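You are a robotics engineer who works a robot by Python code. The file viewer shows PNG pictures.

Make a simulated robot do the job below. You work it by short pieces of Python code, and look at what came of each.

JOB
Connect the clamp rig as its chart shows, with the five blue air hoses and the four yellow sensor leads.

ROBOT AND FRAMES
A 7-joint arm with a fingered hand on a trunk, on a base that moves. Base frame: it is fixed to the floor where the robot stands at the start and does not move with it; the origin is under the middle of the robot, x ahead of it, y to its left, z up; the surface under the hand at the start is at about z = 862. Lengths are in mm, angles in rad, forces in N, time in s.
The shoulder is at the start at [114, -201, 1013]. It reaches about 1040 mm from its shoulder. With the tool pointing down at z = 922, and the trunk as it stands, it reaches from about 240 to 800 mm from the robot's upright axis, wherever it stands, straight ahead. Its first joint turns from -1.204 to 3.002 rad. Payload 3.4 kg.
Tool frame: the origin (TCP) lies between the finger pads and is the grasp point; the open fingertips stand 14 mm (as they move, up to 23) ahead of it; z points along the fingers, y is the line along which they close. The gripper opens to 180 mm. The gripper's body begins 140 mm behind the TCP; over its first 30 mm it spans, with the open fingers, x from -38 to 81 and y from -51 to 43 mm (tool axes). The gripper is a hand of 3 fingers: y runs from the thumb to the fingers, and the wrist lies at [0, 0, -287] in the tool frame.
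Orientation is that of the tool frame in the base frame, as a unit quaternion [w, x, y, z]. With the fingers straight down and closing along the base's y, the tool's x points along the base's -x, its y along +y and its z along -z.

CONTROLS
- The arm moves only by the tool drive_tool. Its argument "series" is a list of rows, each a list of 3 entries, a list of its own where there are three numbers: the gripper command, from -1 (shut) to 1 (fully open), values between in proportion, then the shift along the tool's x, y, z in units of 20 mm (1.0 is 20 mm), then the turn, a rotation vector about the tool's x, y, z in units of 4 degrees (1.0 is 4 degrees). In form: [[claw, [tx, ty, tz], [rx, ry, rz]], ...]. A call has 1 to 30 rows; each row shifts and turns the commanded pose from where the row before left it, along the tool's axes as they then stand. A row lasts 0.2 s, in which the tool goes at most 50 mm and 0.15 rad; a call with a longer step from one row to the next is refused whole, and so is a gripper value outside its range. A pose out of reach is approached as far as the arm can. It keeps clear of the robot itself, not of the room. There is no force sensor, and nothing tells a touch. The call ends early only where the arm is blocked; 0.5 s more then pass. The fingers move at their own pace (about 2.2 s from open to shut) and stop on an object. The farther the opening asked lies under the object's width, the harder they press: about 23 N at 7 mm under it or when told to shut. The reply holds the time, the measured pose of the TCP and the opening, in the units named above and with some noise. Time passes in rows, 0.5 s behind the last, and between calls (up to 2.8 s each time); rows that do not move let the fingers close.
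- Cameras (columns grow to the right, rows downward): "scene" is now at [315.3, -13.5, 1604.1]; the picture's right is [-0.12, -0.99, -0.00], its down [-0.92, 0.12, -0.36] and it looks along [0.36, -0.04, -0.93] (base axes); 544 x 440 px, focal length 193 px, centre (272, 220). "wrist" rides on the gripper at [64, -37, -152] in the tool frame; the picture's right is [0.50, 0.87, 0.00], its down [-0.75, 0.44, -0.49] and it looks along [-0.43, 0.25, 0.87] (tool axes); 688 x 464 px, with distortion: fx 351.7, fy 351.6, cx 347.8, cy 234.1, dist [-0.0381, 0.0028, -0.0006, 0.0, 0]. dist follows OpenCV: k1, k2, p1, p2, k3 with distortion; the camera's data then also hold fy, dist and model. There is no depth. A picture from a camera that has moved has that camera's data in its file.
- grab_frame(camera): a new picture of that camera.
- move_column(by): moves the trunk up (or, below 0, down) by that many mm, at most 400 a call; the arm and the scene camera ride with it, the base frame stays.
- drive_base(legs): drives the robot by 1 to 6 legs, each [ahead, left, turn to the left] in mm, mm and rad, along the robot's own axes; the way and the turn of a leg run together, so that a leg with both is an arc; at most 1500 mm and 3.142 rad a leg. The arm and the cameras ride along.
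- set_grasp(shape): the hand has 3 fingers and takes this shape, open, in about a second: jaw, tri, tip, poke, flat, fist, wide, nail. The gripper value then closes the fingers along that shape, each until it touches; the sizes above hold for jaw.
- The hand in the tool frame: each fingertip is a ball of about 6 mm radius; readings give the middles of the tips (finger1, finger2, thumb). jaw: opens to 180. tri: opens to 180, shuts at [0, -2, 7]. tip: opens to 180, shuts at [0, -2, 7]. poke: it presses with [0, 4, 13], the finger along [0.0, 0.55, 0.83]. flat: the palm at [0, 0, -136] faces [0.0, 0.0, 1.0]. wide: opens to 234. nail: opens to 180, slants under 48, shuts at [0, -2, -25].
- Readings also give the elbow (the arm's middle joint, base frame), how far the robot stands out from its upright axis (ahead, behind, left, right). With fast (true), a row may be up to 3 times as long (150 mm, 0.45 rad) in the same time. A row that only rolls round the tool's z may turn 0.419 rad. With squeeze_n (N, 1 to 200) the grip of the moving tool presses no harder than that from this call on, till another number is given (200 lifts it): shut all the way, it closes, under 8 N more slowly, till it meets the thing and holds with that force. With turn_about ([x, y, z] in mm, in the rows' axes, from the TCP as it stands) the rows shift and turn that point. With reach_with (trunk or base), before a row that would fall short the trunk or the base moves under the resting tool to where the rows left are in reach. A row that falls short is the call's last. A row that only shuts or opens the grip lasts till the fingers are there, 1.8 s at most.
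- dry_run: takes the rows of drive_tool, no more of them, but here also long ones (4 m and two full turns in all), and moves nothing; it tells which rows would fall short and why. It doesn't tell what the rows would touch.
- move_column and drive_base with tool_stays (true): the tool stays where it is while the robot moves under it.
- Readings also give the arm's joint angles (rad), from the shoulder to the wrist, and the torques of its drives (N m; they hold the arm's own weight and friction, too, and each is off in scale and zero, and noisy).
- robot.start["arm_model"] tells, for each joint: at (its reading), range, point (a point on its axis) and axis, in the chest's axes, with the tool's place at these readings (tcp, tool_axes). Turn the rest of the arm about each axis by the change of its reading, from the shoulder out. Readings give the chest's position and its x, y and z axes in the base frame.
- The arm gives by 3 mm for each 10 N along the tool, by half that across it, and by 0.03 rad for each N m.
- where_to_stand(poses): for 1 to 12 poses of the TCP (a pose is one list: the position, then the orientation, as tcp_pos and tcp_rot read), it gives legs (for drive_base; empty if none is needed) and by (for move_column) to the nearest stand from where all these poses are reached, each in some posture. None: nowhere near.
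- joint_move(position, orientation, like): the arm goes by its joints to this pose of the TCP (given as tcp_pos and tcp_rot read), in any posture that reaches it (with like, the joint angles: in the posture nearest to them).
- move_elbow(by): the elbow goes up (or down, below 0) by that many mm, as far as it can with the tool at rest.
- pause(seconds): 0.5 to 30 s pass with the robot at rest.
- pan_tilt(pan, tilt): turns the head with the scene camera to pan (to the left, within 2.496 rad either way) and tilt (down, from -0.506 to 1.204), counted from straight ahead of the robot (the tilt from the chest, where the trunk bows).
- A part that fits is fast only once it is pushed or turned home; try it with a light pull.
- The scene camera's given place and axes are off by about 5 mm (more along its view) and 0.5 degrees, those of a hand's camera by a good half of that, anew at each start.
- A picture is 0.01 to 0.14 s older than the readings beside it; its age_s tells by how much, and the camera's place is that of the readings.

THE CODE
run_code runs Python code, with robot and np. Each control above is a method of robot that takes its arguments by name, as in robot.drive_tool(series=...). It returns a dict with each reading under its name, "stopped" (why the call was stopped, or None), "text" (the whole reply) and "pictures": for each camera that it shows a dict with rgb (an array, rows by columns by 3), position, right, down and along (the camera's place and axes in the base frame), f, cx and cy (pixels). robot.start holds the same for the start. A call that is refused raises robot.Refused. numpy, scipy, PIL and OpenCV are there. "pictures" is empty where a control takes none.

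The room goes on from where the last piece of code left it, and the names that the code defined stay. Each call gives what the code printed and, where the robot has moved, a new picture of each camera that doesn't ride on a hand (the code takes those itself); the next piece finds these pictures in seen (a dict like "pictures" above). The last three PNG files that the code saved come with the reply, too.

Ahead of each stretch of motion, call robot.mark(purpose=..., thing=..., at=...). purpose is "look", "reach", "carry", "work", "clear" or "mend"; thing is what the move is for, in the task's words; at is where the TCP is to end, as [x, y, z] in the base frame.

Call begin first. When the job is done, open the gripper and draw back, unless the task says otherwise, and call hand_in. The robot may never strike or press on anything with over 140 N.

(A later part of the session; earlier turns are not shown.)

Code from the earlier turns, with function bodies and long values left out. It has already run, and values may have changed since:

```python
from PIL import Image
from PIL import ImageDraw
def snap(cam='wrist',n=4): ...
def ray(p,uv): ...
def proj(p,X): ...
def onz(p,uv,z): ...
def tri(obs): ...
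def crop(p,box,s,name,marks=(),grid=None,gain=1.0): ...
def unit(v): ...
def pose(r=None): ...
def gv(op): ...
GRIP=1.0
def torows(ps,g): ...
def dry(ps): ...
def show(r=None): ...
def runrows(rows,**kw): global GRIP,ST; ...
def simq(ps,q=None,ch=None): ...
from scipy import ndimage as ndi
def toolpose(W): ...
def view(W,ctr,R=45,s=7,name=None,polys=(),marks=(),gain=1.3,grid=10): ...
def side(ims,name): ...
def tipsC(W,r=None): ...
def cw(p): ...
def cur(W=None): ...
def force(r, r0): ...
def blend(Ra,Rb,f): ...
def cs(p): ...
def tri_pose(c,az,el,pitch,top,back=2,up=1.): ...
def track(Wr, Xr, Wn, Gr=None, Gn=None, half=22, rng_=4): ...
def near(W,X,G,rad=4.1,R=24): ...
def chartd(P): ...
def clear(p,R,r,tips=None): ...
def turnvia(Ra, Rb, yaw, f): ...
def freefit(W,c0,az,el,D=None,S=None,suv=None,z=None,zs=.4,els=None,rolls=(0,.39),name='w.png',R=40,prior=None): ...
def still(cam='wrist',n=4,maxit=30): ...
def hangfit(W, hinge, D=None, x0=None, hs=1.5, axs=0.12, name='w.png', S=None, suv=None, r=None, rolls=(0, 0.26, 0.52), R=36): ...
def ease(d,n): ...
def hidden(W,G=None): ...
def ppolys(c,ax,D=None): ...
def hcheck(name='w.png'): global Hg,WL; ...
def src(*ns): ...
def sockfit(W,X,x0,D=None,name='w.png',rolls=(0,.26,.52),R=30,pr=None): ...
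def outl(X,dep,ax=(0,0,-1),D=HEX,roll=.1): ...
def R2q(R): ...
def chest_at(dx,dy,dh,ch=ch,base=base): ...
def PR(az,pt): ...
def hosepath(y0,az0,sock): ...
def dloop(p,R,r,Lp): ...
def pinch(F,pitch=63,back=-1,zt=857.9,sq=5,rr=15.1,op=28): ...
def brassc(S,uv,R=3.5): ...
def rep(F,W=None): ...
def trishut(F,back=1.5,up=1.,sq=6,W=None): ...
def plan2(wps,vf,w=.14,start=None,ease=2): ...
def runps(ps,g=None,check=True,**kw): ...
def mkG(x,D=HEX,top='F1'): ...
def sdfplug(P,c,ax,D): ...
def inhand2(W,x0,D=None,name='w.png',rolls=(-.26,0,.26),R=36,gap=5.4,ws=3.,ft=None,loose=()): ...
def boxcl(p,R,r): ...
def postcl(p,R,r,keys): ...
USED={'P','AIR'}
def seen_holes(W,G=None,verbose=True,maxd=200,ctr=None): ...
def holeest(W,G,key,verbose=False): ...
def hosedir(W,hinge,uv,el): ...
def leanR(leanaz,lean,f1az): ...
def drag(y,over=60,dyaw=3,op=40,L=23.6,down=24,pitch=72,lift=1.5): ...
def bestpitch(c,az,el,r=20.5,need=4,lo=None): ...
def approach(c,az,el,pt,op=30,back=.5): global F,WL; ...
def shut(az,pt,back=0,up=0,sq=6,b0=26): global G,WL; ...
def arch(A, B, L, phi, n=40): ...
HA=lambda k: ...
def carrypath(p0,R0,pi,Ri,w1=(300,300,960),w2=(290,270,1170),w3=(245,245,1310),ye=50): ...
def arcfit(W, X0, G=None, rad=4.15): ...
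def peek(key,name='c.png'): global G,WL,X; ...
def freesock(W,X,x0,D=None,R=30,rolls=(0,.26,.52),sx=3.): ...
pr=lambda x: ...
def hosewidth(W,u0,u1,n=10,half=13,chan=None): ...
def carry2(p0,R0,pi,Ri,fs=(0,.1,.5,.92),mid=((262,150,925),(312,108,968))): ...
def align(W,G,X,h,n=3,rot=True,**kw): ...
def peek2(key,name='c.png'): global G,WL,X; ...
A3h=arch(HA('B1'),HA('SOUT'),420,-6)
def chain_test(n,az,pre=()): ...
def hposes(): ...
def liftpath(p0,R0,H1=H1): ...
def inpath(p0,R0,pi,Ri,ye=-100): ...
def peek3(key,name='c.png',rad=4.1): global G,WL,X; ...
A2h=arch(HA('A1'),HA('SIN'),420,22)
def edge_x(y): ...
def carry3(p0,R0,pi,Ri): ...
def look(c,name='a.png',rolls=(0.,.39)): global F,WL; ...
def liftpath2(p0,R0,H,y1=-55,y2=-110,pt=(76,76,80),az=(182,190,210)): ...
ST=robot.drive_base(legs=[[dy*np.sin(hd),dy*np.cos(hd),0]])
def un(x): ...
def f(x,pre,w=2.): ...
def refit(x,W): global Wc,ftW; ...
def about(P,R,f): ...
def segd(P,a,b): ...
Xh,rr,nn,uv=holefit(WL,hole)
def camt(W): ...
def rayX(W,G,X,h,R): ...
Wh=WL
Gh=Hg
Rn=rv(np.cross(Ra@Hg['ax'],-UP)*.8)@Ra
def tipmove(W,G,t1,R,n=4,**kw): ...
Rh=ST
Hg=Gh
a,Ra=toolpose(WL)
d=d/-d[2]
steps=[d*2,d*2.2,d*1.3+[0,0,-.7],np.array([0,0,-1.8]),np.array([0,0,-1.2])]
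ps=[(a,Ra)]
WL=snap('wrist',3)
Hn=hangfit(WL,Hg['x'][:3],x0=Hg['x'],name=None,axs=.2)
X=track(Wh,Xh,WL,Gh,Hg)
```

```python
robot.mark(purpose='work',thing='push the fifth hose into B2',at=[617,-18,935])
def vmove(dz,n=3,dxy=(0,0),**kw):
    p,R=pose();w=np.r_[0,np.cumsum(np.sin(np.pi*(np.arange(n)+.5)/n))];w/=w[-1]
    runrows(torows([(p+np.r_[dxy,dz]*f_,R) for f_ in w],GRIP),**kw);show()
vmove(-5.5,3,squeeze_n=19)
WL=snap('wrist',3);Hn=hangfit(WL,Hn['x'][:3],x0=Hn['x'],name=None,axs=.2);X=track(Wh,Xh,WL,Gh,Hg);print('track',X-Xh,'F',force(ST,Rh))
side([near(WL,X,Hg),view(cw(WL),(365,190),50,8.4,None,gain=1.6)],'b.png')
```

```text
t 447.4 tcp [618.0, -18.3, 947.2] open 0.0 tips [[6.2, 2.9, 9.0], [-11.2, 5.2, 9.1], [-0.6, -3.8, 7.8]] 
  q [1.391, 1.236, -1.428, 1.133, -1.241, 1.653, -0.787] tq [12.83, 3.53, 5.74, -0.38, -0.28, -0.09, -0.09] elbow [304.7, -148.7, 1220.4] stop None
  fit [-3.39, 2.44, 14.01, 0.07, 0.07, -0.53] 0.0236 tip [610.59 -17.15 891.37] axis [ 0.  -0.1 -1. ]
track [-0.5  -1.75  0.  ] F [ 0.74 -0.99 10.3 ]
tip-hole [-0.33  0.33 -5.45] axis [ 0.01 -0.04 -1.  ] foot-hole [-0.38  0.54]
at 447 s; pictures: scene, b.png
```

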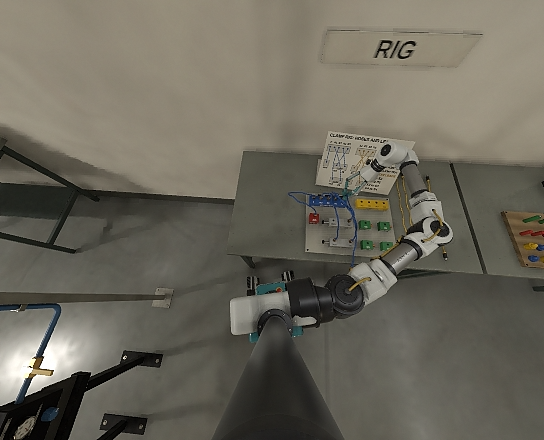

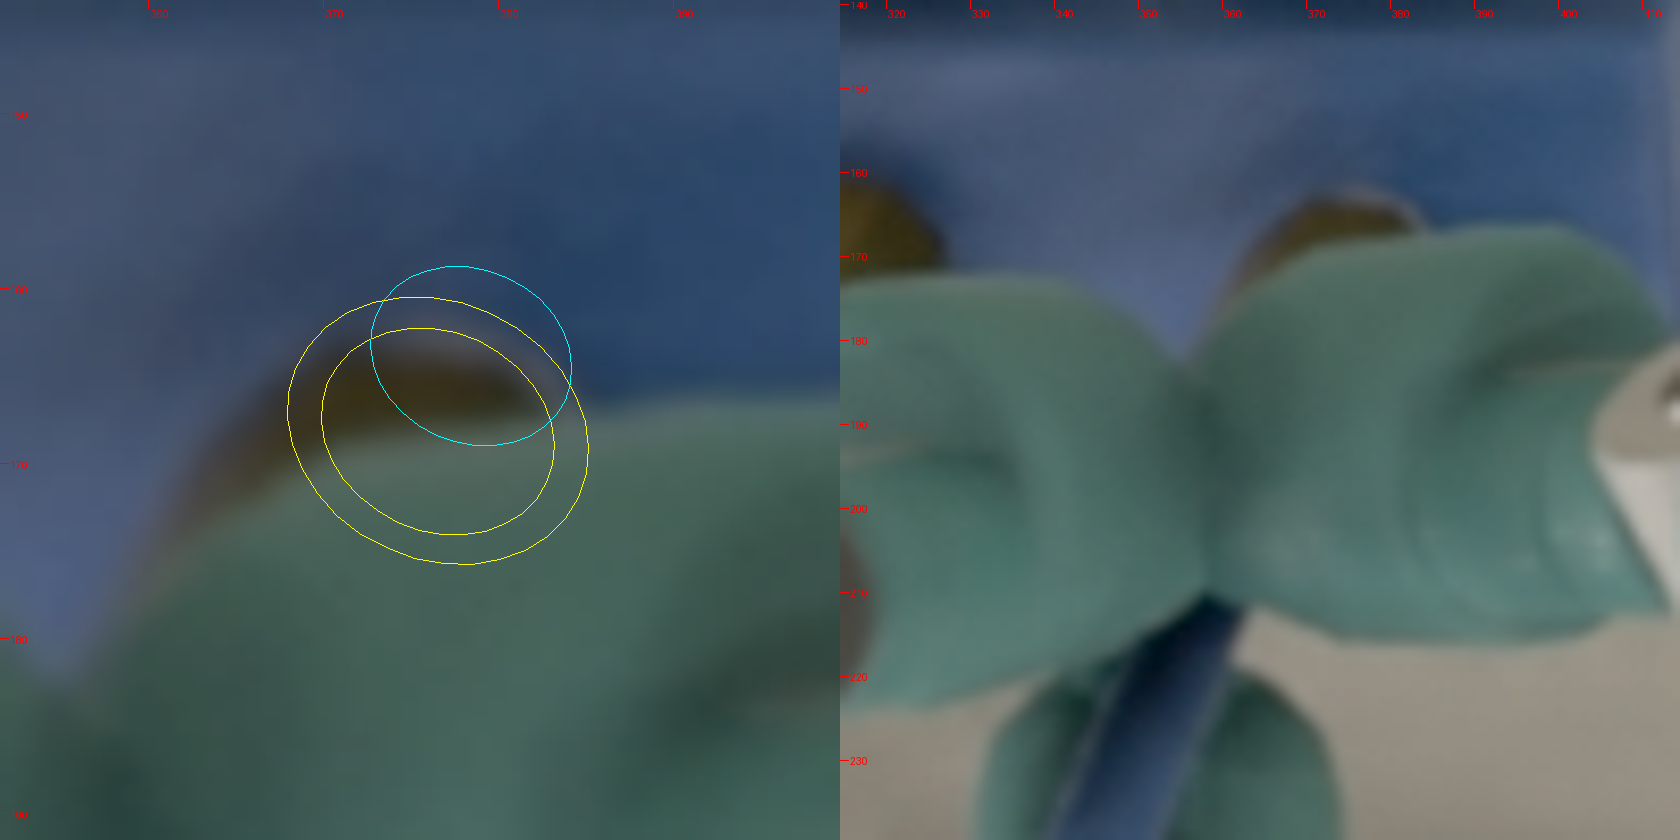

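```python
vmove(-10,4,dxy=(0,-.8))
WL=snap('wrist',3);Hn=hangfit(WL,Hn['x'][:3],x0=Hn['x'],name=None,axs=.2);X=track(Wh,Xh,WL,Gh,Hg);print('track',X-Xh,'F',force(ST,Rh))
side([near(WL,X,Hg),view(cw(WL),(365,190),50,8.4,None,gain=1.6)],'b.png')
```

```text
t 448.6 tcp [616.4, -18.2, 940.2] open 0.0 tips [[4.9, 3.4, 8.7], [-11.2, 5.2, 9.1], [-0.6, -3.8, 7.8]] 
  q [1.377, 1.229, -1.429, 1.117, -1.237, 1.644, -0.803] tq [10.17, 3.81, 3.62, -0.95, -1.58, -0.69, -0.13] elbow [307.9, -146.4, 1220.5] stop None
  fit [-3.78, 2.52, 13.62, 0.02, 0.06, -0.36] 0.0202 tip [609.78 -15.49 885.18] axis [-0.03 -0.06 -1.  ]
track [ 0.   -3.25  0.  ] F [-0.3   0.26 16.43]
tip-hole [ -0.12   1.98 -12.03] axis [ 0.01 -0.04 -1.  ] foot-hole [-0.21  2.43]
at 449 s; pictures: scene, b.png
```

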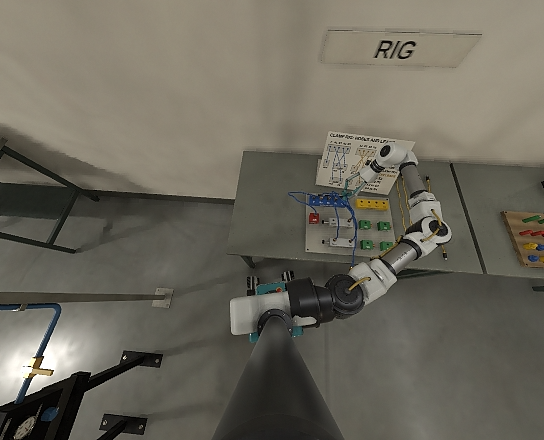

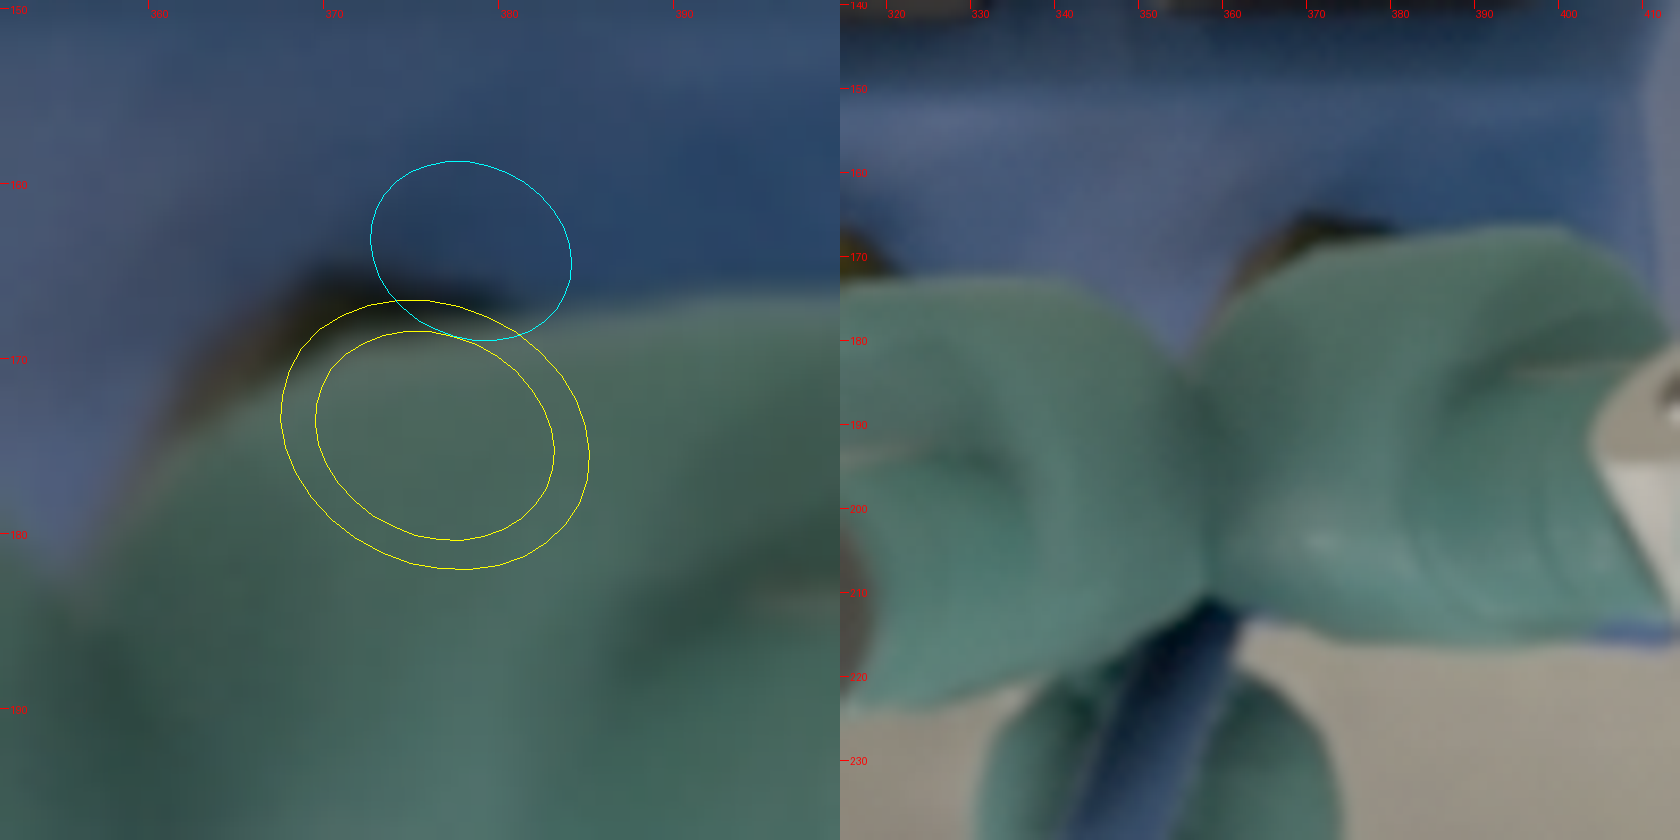

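```python
vmove(-2.5,2);print('F',force(ST,Rh),pose()[0]);z0=toolpose(snap('wrist',2))[0][2]
vmove(16,4)
WL=snap('wrist',3);X=track(Wh,Xh,WL,Gh,Hg);print('track',X-Xh,'F',force(ST,Rh),toolpose(WL)[0][2]-z0)
side([near(WL,X,Hg),view(cw(WL),(365,190),50,8.4,None,gain=1.6)],'b.png')
```

```text
t 449.2 tcp [617.3, -19.4, 940.8] open 0.0 tips [[4.9, 3.4, 8.7], [-11.2, 5.2, 9.1], [-0.6, -3.8, 7.8]] 
  q [1.375, 1.225, -1.429, 1.108, -1.236, 1.649, -0.805] tq [9.31, 3.86, 1.91, -1.21, -2.22, -0.67, -0.18] elbow [308.0, -147.0, 1219.4] stop None
F [ 0.34  0.86 19.32] [617.3 -19.4 940.8]
t 450.3 tcp [616.9, -19.6, 943.8] open 0.0 tips [[4.9, 3.4, 8.7], [-11.2, 5.2, 9.1], [0.1, -4.1, 8.2]] 
  q [1.386, 1.23, -1.426, 1.124, -1.246, 1.662, -0.791] tq [20.63, 6.41, 11.11, -0.92, 1.15, 0.25, -0.09] elbow [307.4, -148.5, 1221.6] stop None
track [ 0.  -3.5  0. ] F [-0.56  2.95 -4.57] 5.046953556921835
tip-hole [-0.8   0.12 -7.6 ] axis [-0.   -0.04 -1.  ] foot-hole [-0.79  0.44]
at 450 s; pictures: scene, b.png
```

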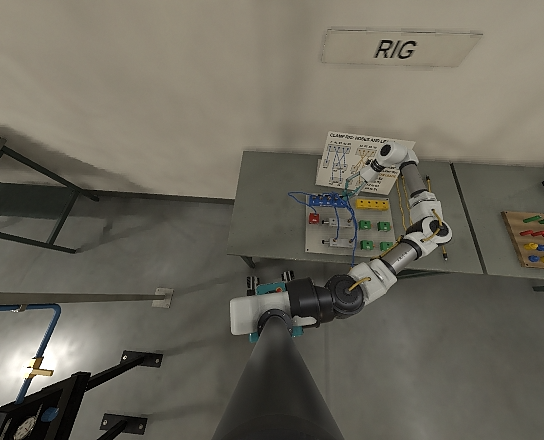

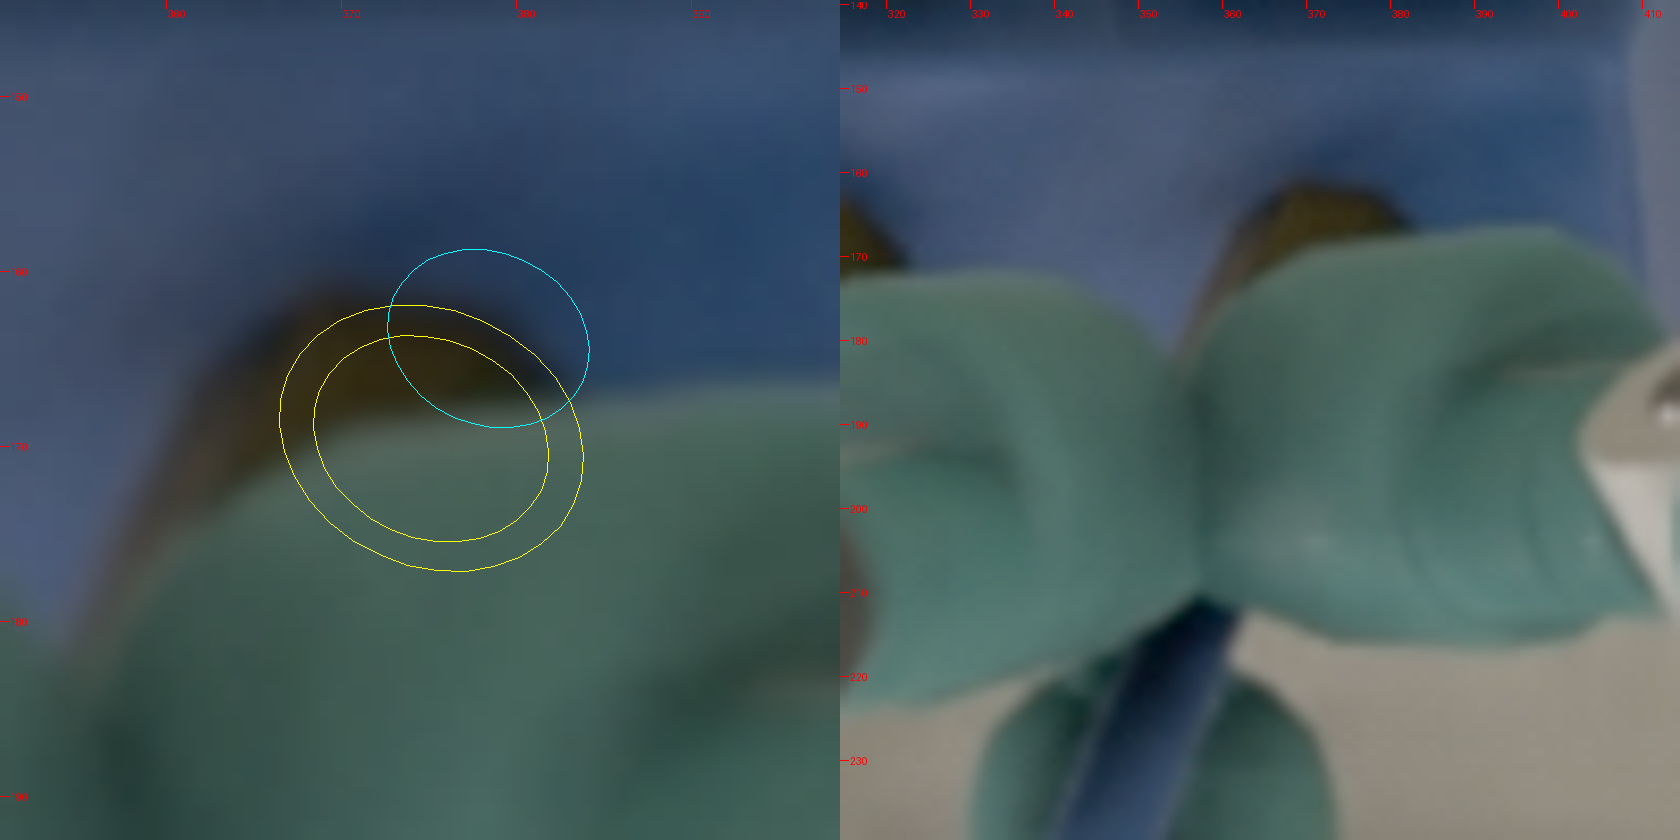

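```python
USED.append('B2') if isinstance(USED,list) else USED.add('B2')
WL=snap('wrist',3);S=snap('scene',6)
Image.fromarray(cw(WL)['rgb']).resize((1032,696),Image.BICUBIC).save('a.png')
view(cs(S),(440,-40,880),55,9,'b.png',gain=1.4)
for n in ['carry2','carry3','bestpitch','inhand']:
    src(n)
```

```text
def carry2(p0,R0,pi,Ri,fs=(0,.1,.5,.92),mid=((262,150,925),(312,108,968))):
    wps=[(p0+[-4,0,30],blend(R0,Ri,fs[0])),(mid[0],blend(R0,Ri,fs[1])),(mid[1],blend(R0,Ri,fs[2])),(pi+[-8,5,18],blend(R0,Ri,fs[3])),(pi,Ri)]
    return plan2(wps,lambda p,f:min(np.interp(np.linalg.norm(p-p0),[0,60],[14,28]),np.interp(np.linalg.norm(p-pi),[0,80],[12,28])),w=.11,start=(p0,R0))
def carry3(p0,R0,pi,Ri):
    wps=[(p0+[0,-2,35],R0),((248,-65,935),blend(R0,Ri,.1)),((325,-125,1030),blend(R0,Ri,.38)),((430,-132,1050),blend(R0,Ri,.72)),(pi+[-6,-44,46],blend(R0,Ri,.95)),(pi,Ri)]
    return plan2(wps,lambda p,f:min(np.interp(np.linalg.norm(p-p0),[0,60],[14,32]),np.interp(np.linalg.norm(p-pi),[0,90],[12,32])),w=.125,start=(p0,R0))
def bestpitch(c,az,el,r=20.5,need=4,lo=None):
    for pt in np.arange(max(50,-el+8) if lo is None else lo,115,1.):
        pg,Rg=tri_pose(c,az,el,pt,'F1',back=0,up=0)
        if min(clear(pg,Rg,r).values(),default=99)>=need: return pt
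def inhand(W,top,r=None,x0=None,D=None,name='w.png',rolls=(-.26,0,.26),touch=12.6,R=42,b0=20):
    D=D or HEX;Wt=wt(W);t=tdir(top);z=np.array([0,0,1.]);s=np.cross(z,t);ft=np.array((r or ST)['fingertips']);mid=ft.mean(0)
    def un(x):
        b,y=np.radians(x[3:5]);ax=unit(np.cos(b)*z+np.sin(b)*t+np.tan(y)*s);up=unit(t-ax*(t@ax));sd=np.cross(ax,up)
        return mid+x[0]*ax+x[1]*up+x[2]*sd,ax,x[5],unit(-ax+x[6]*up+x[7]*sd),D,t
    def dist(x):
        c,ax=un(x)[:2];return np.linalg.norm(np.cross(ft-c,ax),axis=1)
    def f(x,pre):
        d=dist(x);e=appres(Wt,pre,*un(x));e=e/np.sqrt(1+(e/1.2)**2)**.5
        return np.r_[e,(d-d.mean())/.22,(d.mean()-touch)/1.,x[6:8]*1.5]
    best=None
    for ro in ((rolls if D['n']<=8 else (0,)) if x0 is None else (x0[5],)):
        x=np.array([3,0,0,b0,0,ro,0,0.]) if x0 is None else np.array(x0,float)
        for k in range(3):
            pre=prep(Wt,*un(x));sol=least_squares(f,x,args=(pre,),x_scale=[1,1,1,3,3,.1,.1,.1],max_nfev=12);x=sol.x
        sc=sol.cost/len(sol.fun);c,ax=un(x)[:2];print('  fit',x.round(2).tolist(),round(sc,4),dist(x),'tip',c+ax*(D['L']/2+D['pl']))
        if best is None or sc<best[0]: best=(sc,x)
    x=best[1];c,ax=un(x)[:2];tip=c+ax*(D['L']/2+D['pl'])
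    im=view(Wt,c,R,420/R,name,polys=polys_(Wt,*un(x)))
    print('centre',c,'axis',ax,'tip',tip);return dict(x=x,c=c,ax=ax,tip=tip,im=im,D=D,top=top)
at 450 s; pictures: a.png, b.png
```

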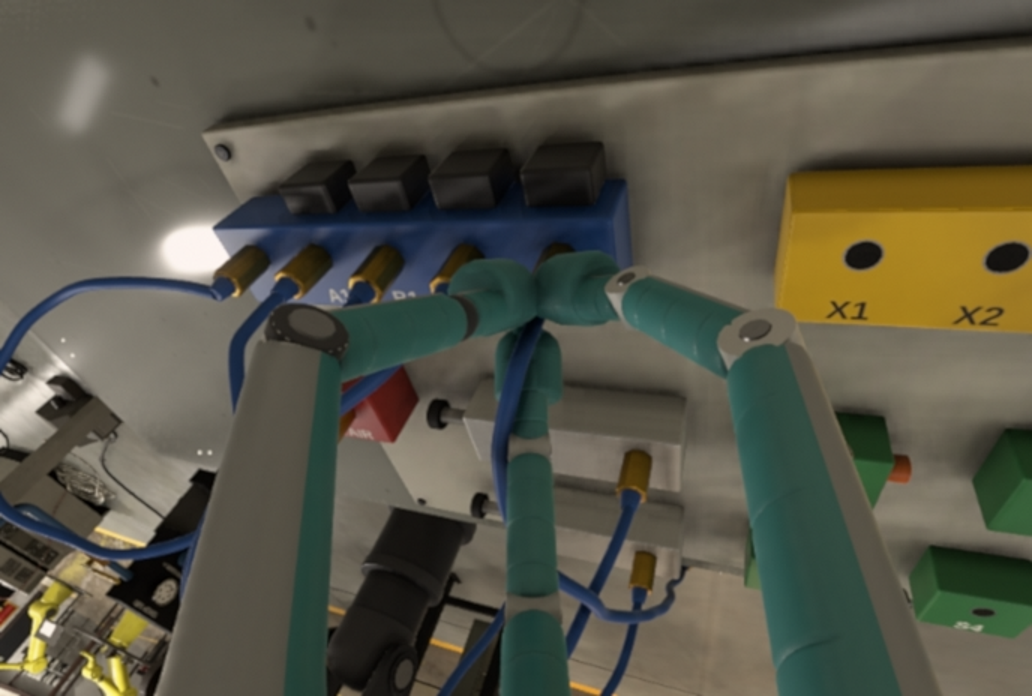

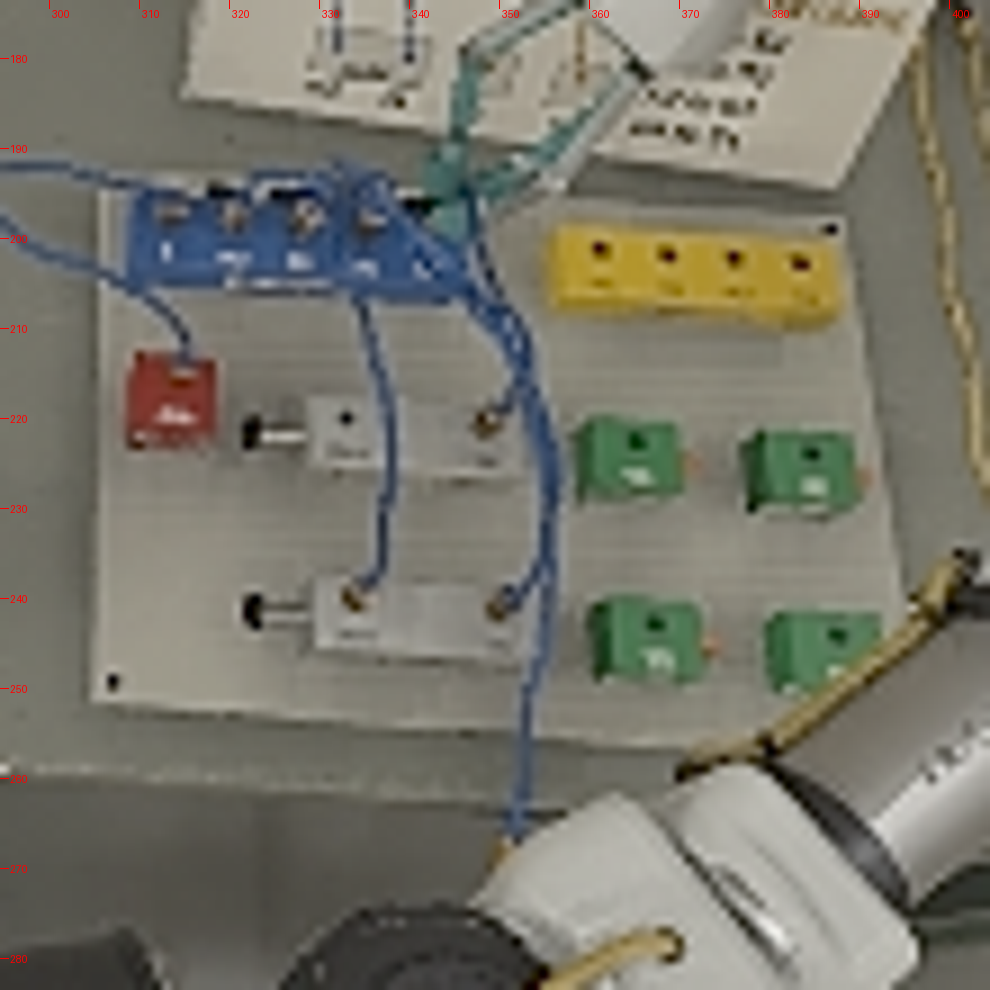

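```python
for z in (850,840,830): print(onz(cs(S),(351.7,266.3),z+6),onz(cs(S),(350.2,268.5),z-8))
print(edge_x(-45),onz(cs(S),(352.7,259),856),onz(cs(S),(353,252),866))
p0,R0=cur(WL)
cB=np.array([250,-42,834.]);azB=172
pg,Rg=tri_pose(cB,azB,-55,88,'F1',back=2,up=0);pg=pg+[0,0,42]
wps=[(p0+[2,-6,-1],R0),(p0+[4,-30,10],R0),((590,-100,1010),blend(R0,Rg,.12)),((470,-150,1030),blend(R0,Rg,.45)),((330,-115,985),blend(R0,Rg,.8)),(pg+[4,-8,30],blend(R0,Rg,.97)),(pg,Rg)]
ps=plan2(wps,lambda p,f:min(np.interp(np.linalg.norm(p-p0),[0,20,90],[5,10,42]),np.interp(np.linalg.norm(p-pg),[0,100],[14,42])),w=.14,start=(p0,R0))
H5=np.array([[610,-15,930],[600,-10,965],[570,-15,995],[520,-40,990],[460,-55,950],[400,-58,905],[340,-56,868],[275,-47,856]])
Q=simq(ps)
for (pp,RR),q in list(zip(ps,Q))[::2]:
    print(pp.round(0),clear(pp,RR,24),postcl(pp,RR,24,['B2','CIN','SIN']),dloop(pp,RR,24,A2h),dloop(pp,RR,24,H5),q[0].round(2),round(float(q[1]),1))
print(len(ps),dry(ps))
```

```text
[254.37 -22.7  856.  ] [245.33 -18.78 842.  ]
[255.7  -26.62 846.  ] [246.55 -22.61 832.  ]
[257.02 -30.54 836.  ] [247.77 -26.44 822.  ]
269.905 [290.94 -33.74 856.  ] [324.95 -37.11 866.  ]
[617. -20. 944.] {} {'B2': 10.5} 45.0 -3.0 [ 1.4   1.22 -1.45  1.1  -1.23  1.66 -0.81] 0.0
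[619. -25. 944.] {} {'B2': 10.0} 49.0 1.0 [ 1.43  1.22 -1.5   1.08 -1.22  1.66 -0.83] 0.0
[620. -40. 949.] {} {'B2': 17.7} 61.0 12.0 [ 1.47  1.22 -1.54  1.04 -1.21  1.67 -0.87] 0.0
[613. -62. 968.] {} {} 70.0 31.0 [ 1.53  1.25 -1.57  1.03 -1.21  1.7  -0.83] 0.0
[ 582.  -98. 1004.] {} {} 74.0 50.0 [ 1.62  1.38 -1.59  1.12 -1.24  1.74 -0.63] 0.0
[ 535. -123. 1019.] {} {} 73.0 61.0 [ 1.66  1.54 -1.56  1.29 -1.28  1.74 -0.35] 0.0
[ 486. -137. 1023.] {} {} 72.0 78.0 [ 1.62  1.7  -1.5   1.47 -1.32  1.72 -0.07] 0.0
[ 434. -139. 1017.] {} {} 68.0 84.0 [ 1.53  1.85 -1.43  1.66 -1.34  1.66  0.22] 0.0
[ 381. -127. 1001.] {} {} 64.0 87.0 [ 1.41  2.01 -1.39  1.86 -1.35  1.55  0.52] 0.0
[ 326. -105.  975.] {} {} 66.0 84.0 [ 1.32  2.16 -1.42  2.07 -1.39  1.42  0.83] 0.0
[277. -69. 934.] {} {} 70.0 59.0 [ 1.25  2.24 -1.5   2.27 -1.5   1.28  1.16] 0.0
[255. -47. 899.] {} {} 76.0 32.0 [ 1.18  2.23 -1.58  2.35 -1.61  1.17  1.39] 0.0
[251. -42. 885.] {'table': 20.7} {} 76.0 22.0 [ 1.13  2.2  -1.6   2.36 -1.66  1.12  1.47] 0.0
25 every row is in reach
fingertips at the last pose, as now bent (base frame): [[245.0, -41.0, 876.0], [260.0, -33.0, 876.0], [253.0, -46.0, 877.0]]
at 450 s; pictures: scene
```

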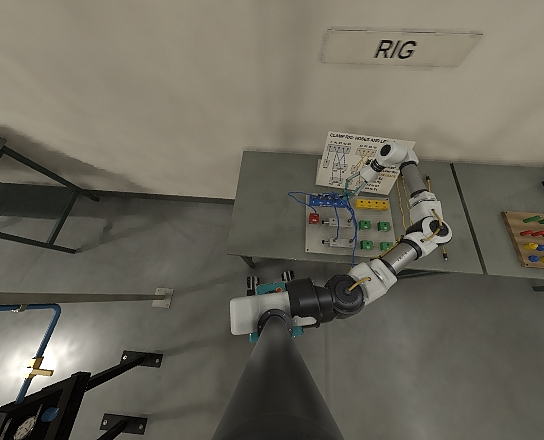

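```python
cB=np.array([248,-25,834.]);azB=163
pg,Rg=tri_pose(cB,azB,-55,88,'F1',back=2,up=0);pg=pg+[0,0,45]
wps=[(p0+[2,-6,-2],R0),(p0+[4,-30,8],R0),((590,-100,1010),blend(R0,Rg,.12)),((470,-150,1030),blend(R0,Rg,.45)),((330,-110,985),blend(R0,Rg,.8)),(pg+[4,-10,30],blend(R0,Rg,.97)),(pg,Rg)]
ps=plan2(wps,lambda p,f:min(np.interp(np.linalg.norm(p-p0),[0,20,90],[5,10,42]),np.interp(np.linalg.norm(p-pg),[0,100],[14,42])),w=.14,start=(p0,R0))
print(dry(ps)[:40])
robot.mark(purpose='clear',thing='fifth blue hose at B2',at=[590,-100,1010])
runrows([[gv(33),(R0.T@np.array([0,0,-3.])/20).tolist(),[0,0,0]],[gv(33),[0,0,0],[0,0,0]]],squeeze_n=6);show()
WL=snap('wrist',2);view(cw(WL),(345,240),120,4,'a.png',gain=1.4)
```

```text
every row is in reach
fingertips at the 
t 451.3 tcp [616.4, -20.5, 944.4] open 34.1 tips [[19.5, 10.7, 7.4], [-20.6, 13.2, 7.1], [0.3, -23.2, 6.9]] 
  q [1.384, 1.232, -1.424, 1.127, -1.246, 1.658, -0.789] tq [17.56, 4.56, 9.18, -0.07, 1.06, 0.42, -0.12] elbow [304.2, -147.5, 1221.2] stop None
at 451 s; pictures: scene, a.png
```

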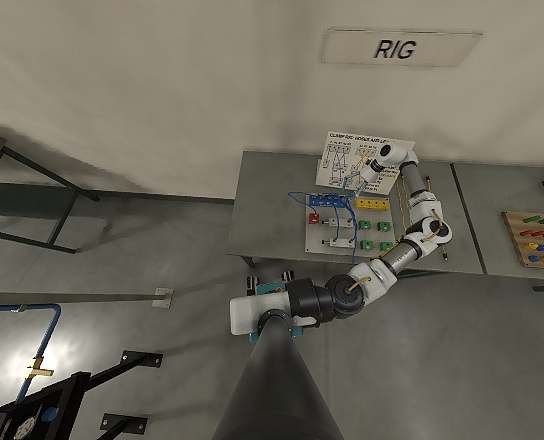

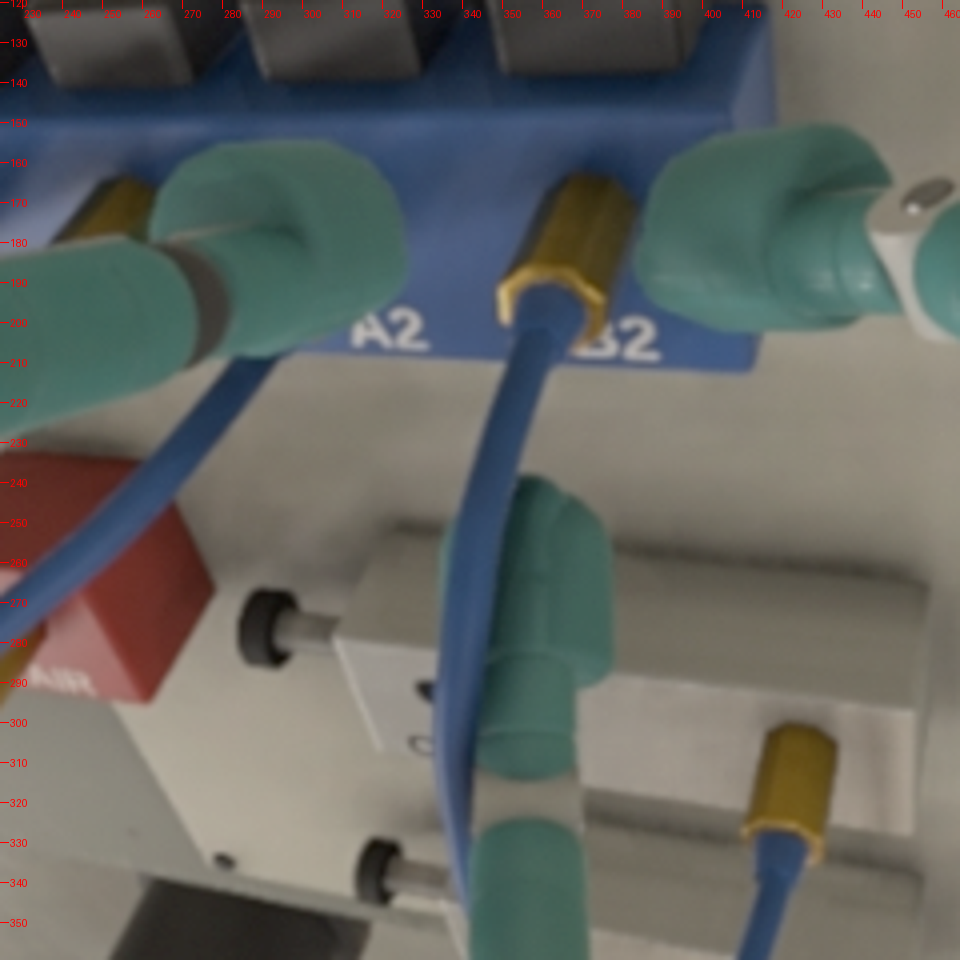

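```python
p0,R0=cur(WL)
wps[:2]=[(p0+[1,-7,0],R0),(p0+[2,-30,9],R0)]
ps=plan2(wps,lambda p,f:min(np.interp(np.linalg.norm(p-p0),[0,20,90],[7,12,42]),np.interp(np.linalg.norm(p-pg),[0,100],[14,42])),w=.14,start=(p0,R0))
robot.mark(purpose='reach',thing='other plug of the fifth blue hose',at=pg.round().tolist())
runps(ps,g=lambda f_:gv(np.interp(f_,[0,.6,.8],[33,33,27])))
WL=snap('wrist',3);S=snap('scene',4)
side([view(cw(WL),(345,215),110,4,None,gain=1.5),view(cs(S),(440,-40,880),55,8,None,gain=1.4)],'a.png');print(tipsC(WL))
```

```text
t 457.2 tcp [249.9, -25.8, 886.6] open 25.3 tips [[16.7, 9.9, 8.3], [-18.5, 10.7, 6.9], [-0.2, -20.1, 8.1]] 
  q [1.368, 2.206, -1.712, 2.414, -1.714, 1.276, 1.676] tq [-2.74, 3.88, 6.96, 0.19, 0.78, 0.31, -0.07] elbow [-47.7, -166.0, 1292.8] stop None
  rows 24 err [ 0.56 -0.39 -1.33] [-0.09 -0.13  0.1 ]
[[231.88 -18.27 877.61]
 [266.01  -9.5  877.97]
 [255.15 -43.64 876.78]]
at 457 s; pictures: scene, a.png
```

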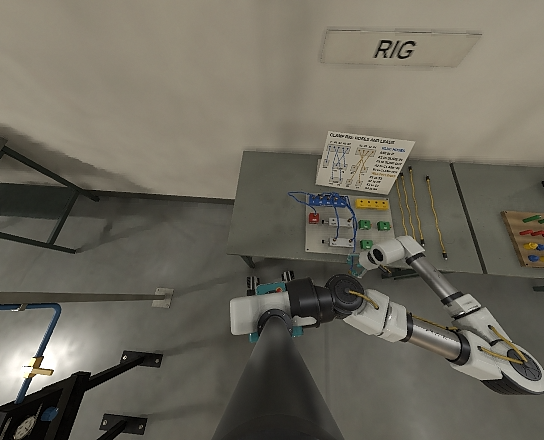

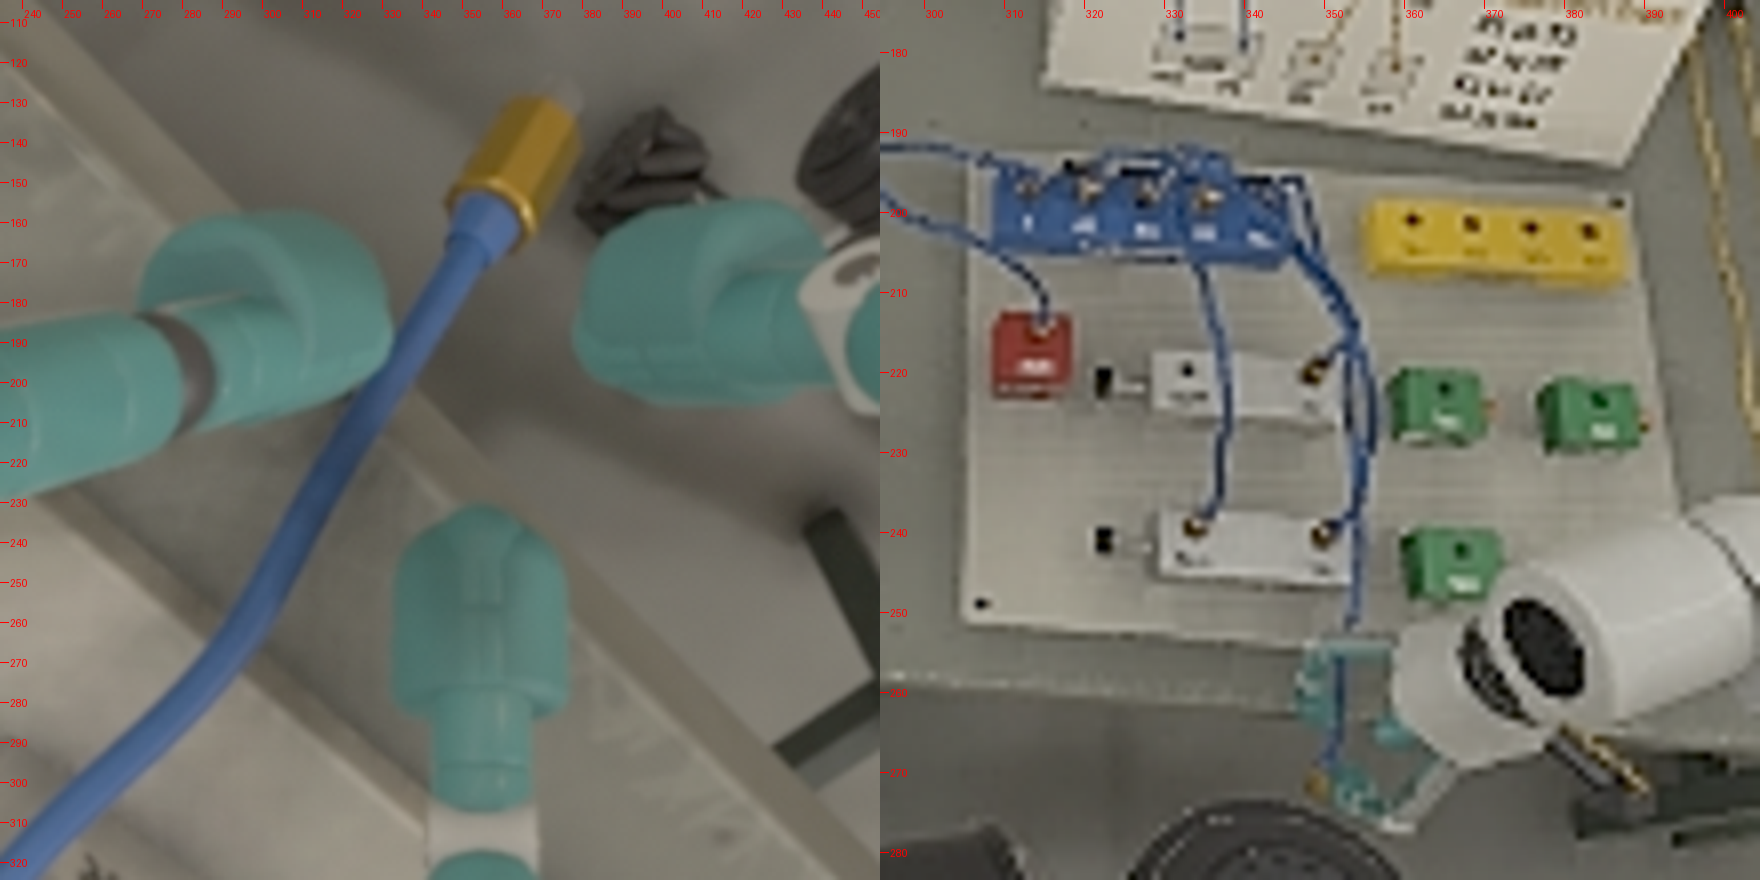

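```python
WL=still(maxit=8);S=snap('scene',6)
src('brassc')
c0=tri([cw(WL),cs(S)],[(363,147),(349.3,271.6)]) if False else None
o,d=ray(cw(WL),(363,147));o2,d2=ray(cs(S),(349.3,271.5));t=np.linalg.lstsq(np.c_[d,-d2],o2-o,rcond=None)[0];print(o+t[0]*d,o2+t[1]*d2)
F=freefit(WL,o+t[0]*d,165,-50,name=None);print(F['c'],F['az'],F['el'],proj(cs(S),F['c']))
side([F['im'],view(cs(S),F['c'],14,28,None,gain=1.4,marks=[proj(cs(S),F['c'])]+[proj(cs(S),t_) for t_ in tipsC(WL)])],'a.png')
```

```text
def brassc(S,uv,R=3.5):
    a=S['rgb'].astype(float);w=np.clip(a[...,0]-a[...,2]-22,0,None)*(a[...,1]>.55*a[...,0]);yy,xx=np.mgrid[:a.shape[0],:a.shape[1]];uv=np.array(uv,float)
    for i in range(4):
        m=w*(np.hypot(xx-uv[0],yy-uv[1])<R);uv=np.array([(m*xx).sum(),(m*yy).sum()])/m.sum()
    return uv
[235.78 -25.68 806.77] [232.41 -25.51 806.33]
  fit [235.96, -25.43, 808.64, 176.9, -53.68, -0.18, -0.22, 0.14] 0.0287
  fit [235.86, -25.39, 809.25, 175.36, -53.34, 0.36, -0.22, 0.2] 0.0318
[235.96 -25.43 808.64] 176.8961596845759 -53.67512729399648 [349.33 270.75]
at 457 s; pictures: a.png
```

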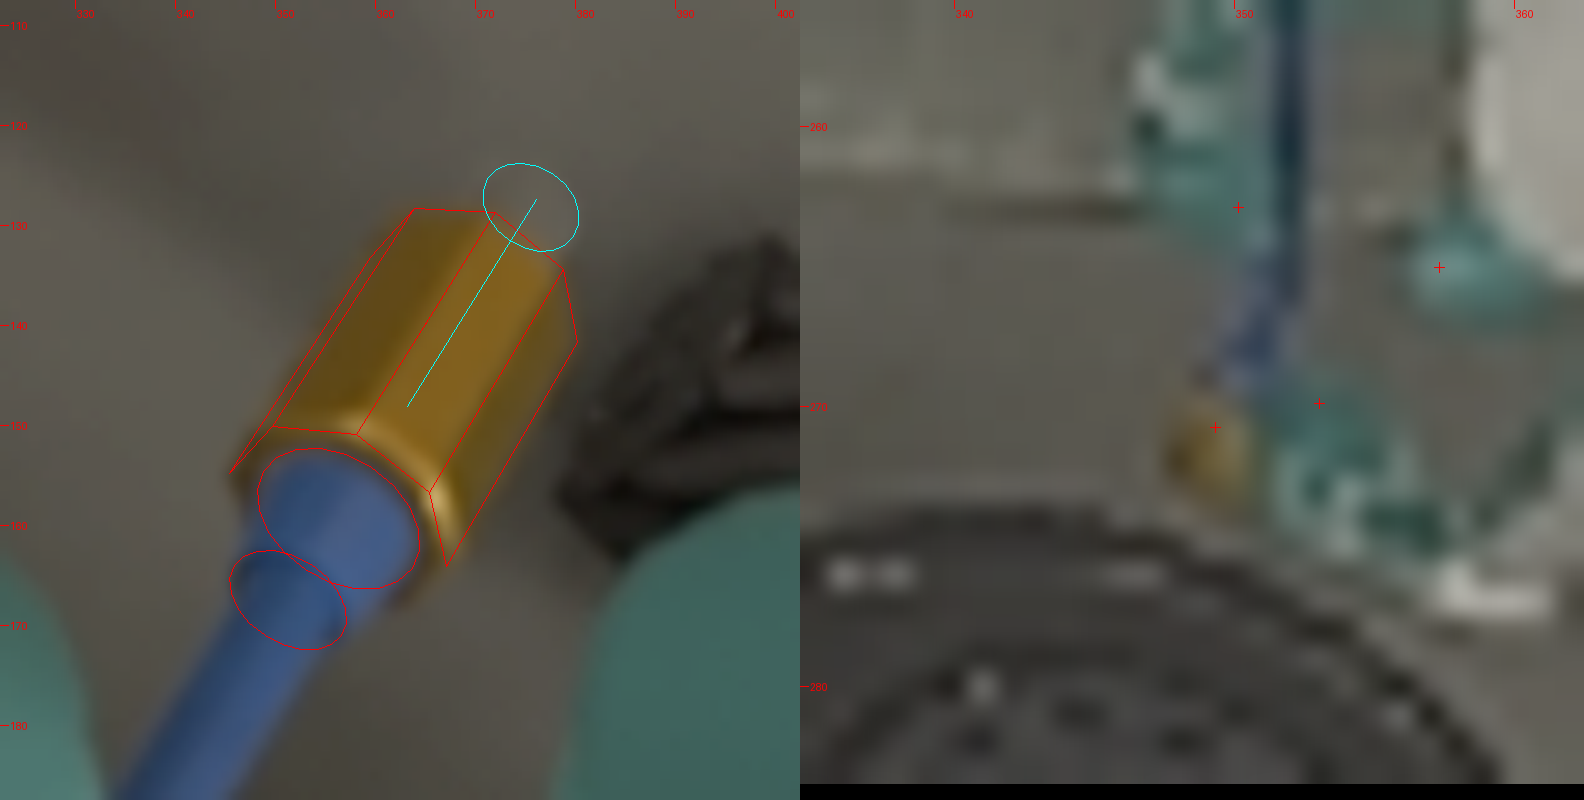

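```python
def over(W,polys,name,s=1.6,box=None,gain=1.3):
    box=box or (0,0,W['rgb'].shape[1],W['rgb'].shape[0]);im=crop(W,box,s,None,gain=gain);d=ImageDraw.Draw(im)
    for P,col in polys:
        P=np.array(P);ok=(P-np.array(W['position']))@np.array(W['along'])>30;uv=(proj(W,P[ok])+.5-box[:2])*s
        for u_ in uv: d.ellipse([u_[0]-1.5,u_[1]-1.5,u_[0]+1.5,u_[1]+1.5],fill=col)
    if name: im.save(name)
    return im
A4h=arch(HA('A2'),HA('CIN'),420,-20)
pl=[(A2h,'red'),(A3h,'lime'),(A4h,'yellow')]
over(cw(WL),pl,'a.png',1.8);over(cs(S),pl,'b.png',10,(300,180,390,275))
for dz in(0,4): print(bestpitch(F['c']+[0,0,dz],F['az'],F['el']))
```

```text
92.67512729399648
92.67512729399648
at 457 s; pictures: a.png, b.png
```

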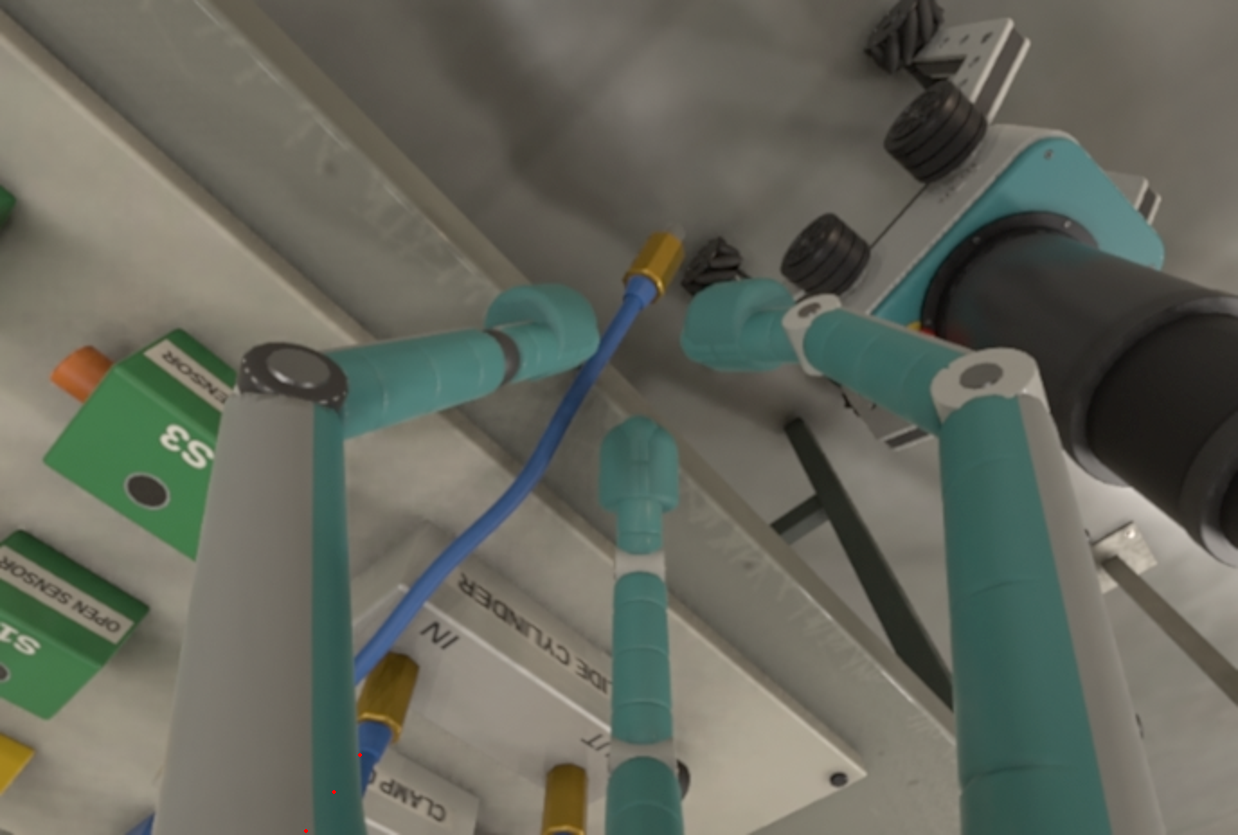

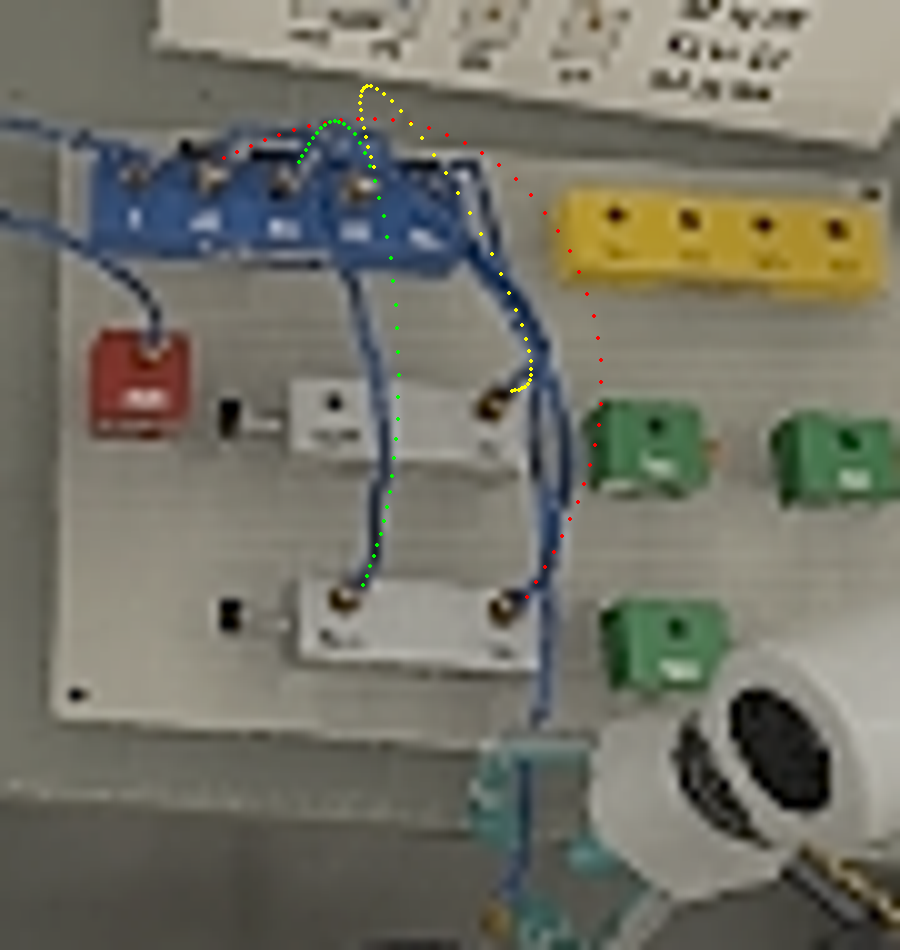

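```python
a_=S['rgb'].astype(float);bl=np.clip(a_[...,2]-a_[...,0],0,60)
def sc(P):
    uv=proj(cs(S),P);m=uv[:,1]>208;return ndi.map_coordinates(bl,uv[m].T[::-1],order=1).mean()
for nm,k1,k2 in(('2','A1','SIN'),('3','B1','SOUT'),('4','A2','CIN')):
    r_=[(round(sc(arch(HA(k1),HA(k2),L_,ph,200)),1),ph,L_) for ph in range(-30,32,2) for L_ in (390,420)];r_.sort(reverse=True);print(nm,r_[:4])
print(A2h[20],A3h[20])
```

```text
2 [(np.float64(25.1), 4, 420), (np.float64(24.5), 10, 390), (np.float64(24.0), 6, 420), (np.float64(23.8), 12, 390)]
3 [(np.float64(11.7), -10, 420), (np.float64(11.4), -10, 390), (np.float64(10.9), -8, 390), (np.float64(8.9), -12, 420)]
4 [(np.float64(24.6), -18, 420), (np.float64(23.2), -18, 390), (np.float64(23.0), -16, 390), (np.float64(22.3), -20, 420)]
[ 520.54   -3.23 1056.48] [ 499.21   78.64 1077.52]
at 457 s; pictures: none, as the robot has not moved
```

```python
A2h=arch(HA('A1'),HA('SIN'),410,8);A3h=arch(HA('B1'),HA('SOUT'),410,-10);A4h=arch(HA('A2'),HA('CIN'),410,-18)
c=F['c']+[0,0,2.5];p0,R0=cur(WL)
pg,Rg=tri_pose(c,F['az'],F['el'],93.5,'F1',back=2,up=0);pg=pg+[-1,0,0]
ps=plan2([(pg+[-4,0,45],blend(R0,Rg,.75)),(pg+[-2,0,18],Rg),(pg,Rg)],lambda p,f:np.interp(np.linalg.norm(p-pg),[0,40],[7,16]),w=.08,start=(p0,R0))
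for pp,RR in ps: print(pp.round(0),clear(pp,RR,20.3))
print(dry(ps)[:30])
```

```text
[250. -25. 886.] {'table': 22.0}
[248. -25. 883.] {'table': 20.6}
[244. -25. 878.] {'table': 18.7}
[238. -25. 869.] {'table': 18.6}
[233. -25. 857.] {'table': 19.7}
[233. -25. 845.] {'table': 15.4}
[234. -25. 835.] {'table': 11.0}
[235. -25. 827.] {'table': 7.4}
[235. -25. 822.] {'table': 5.6}
[236. -25. 820.] {'table': 5.2}
every row is in reach
fingerti
at 457 s; pictures: scene
```

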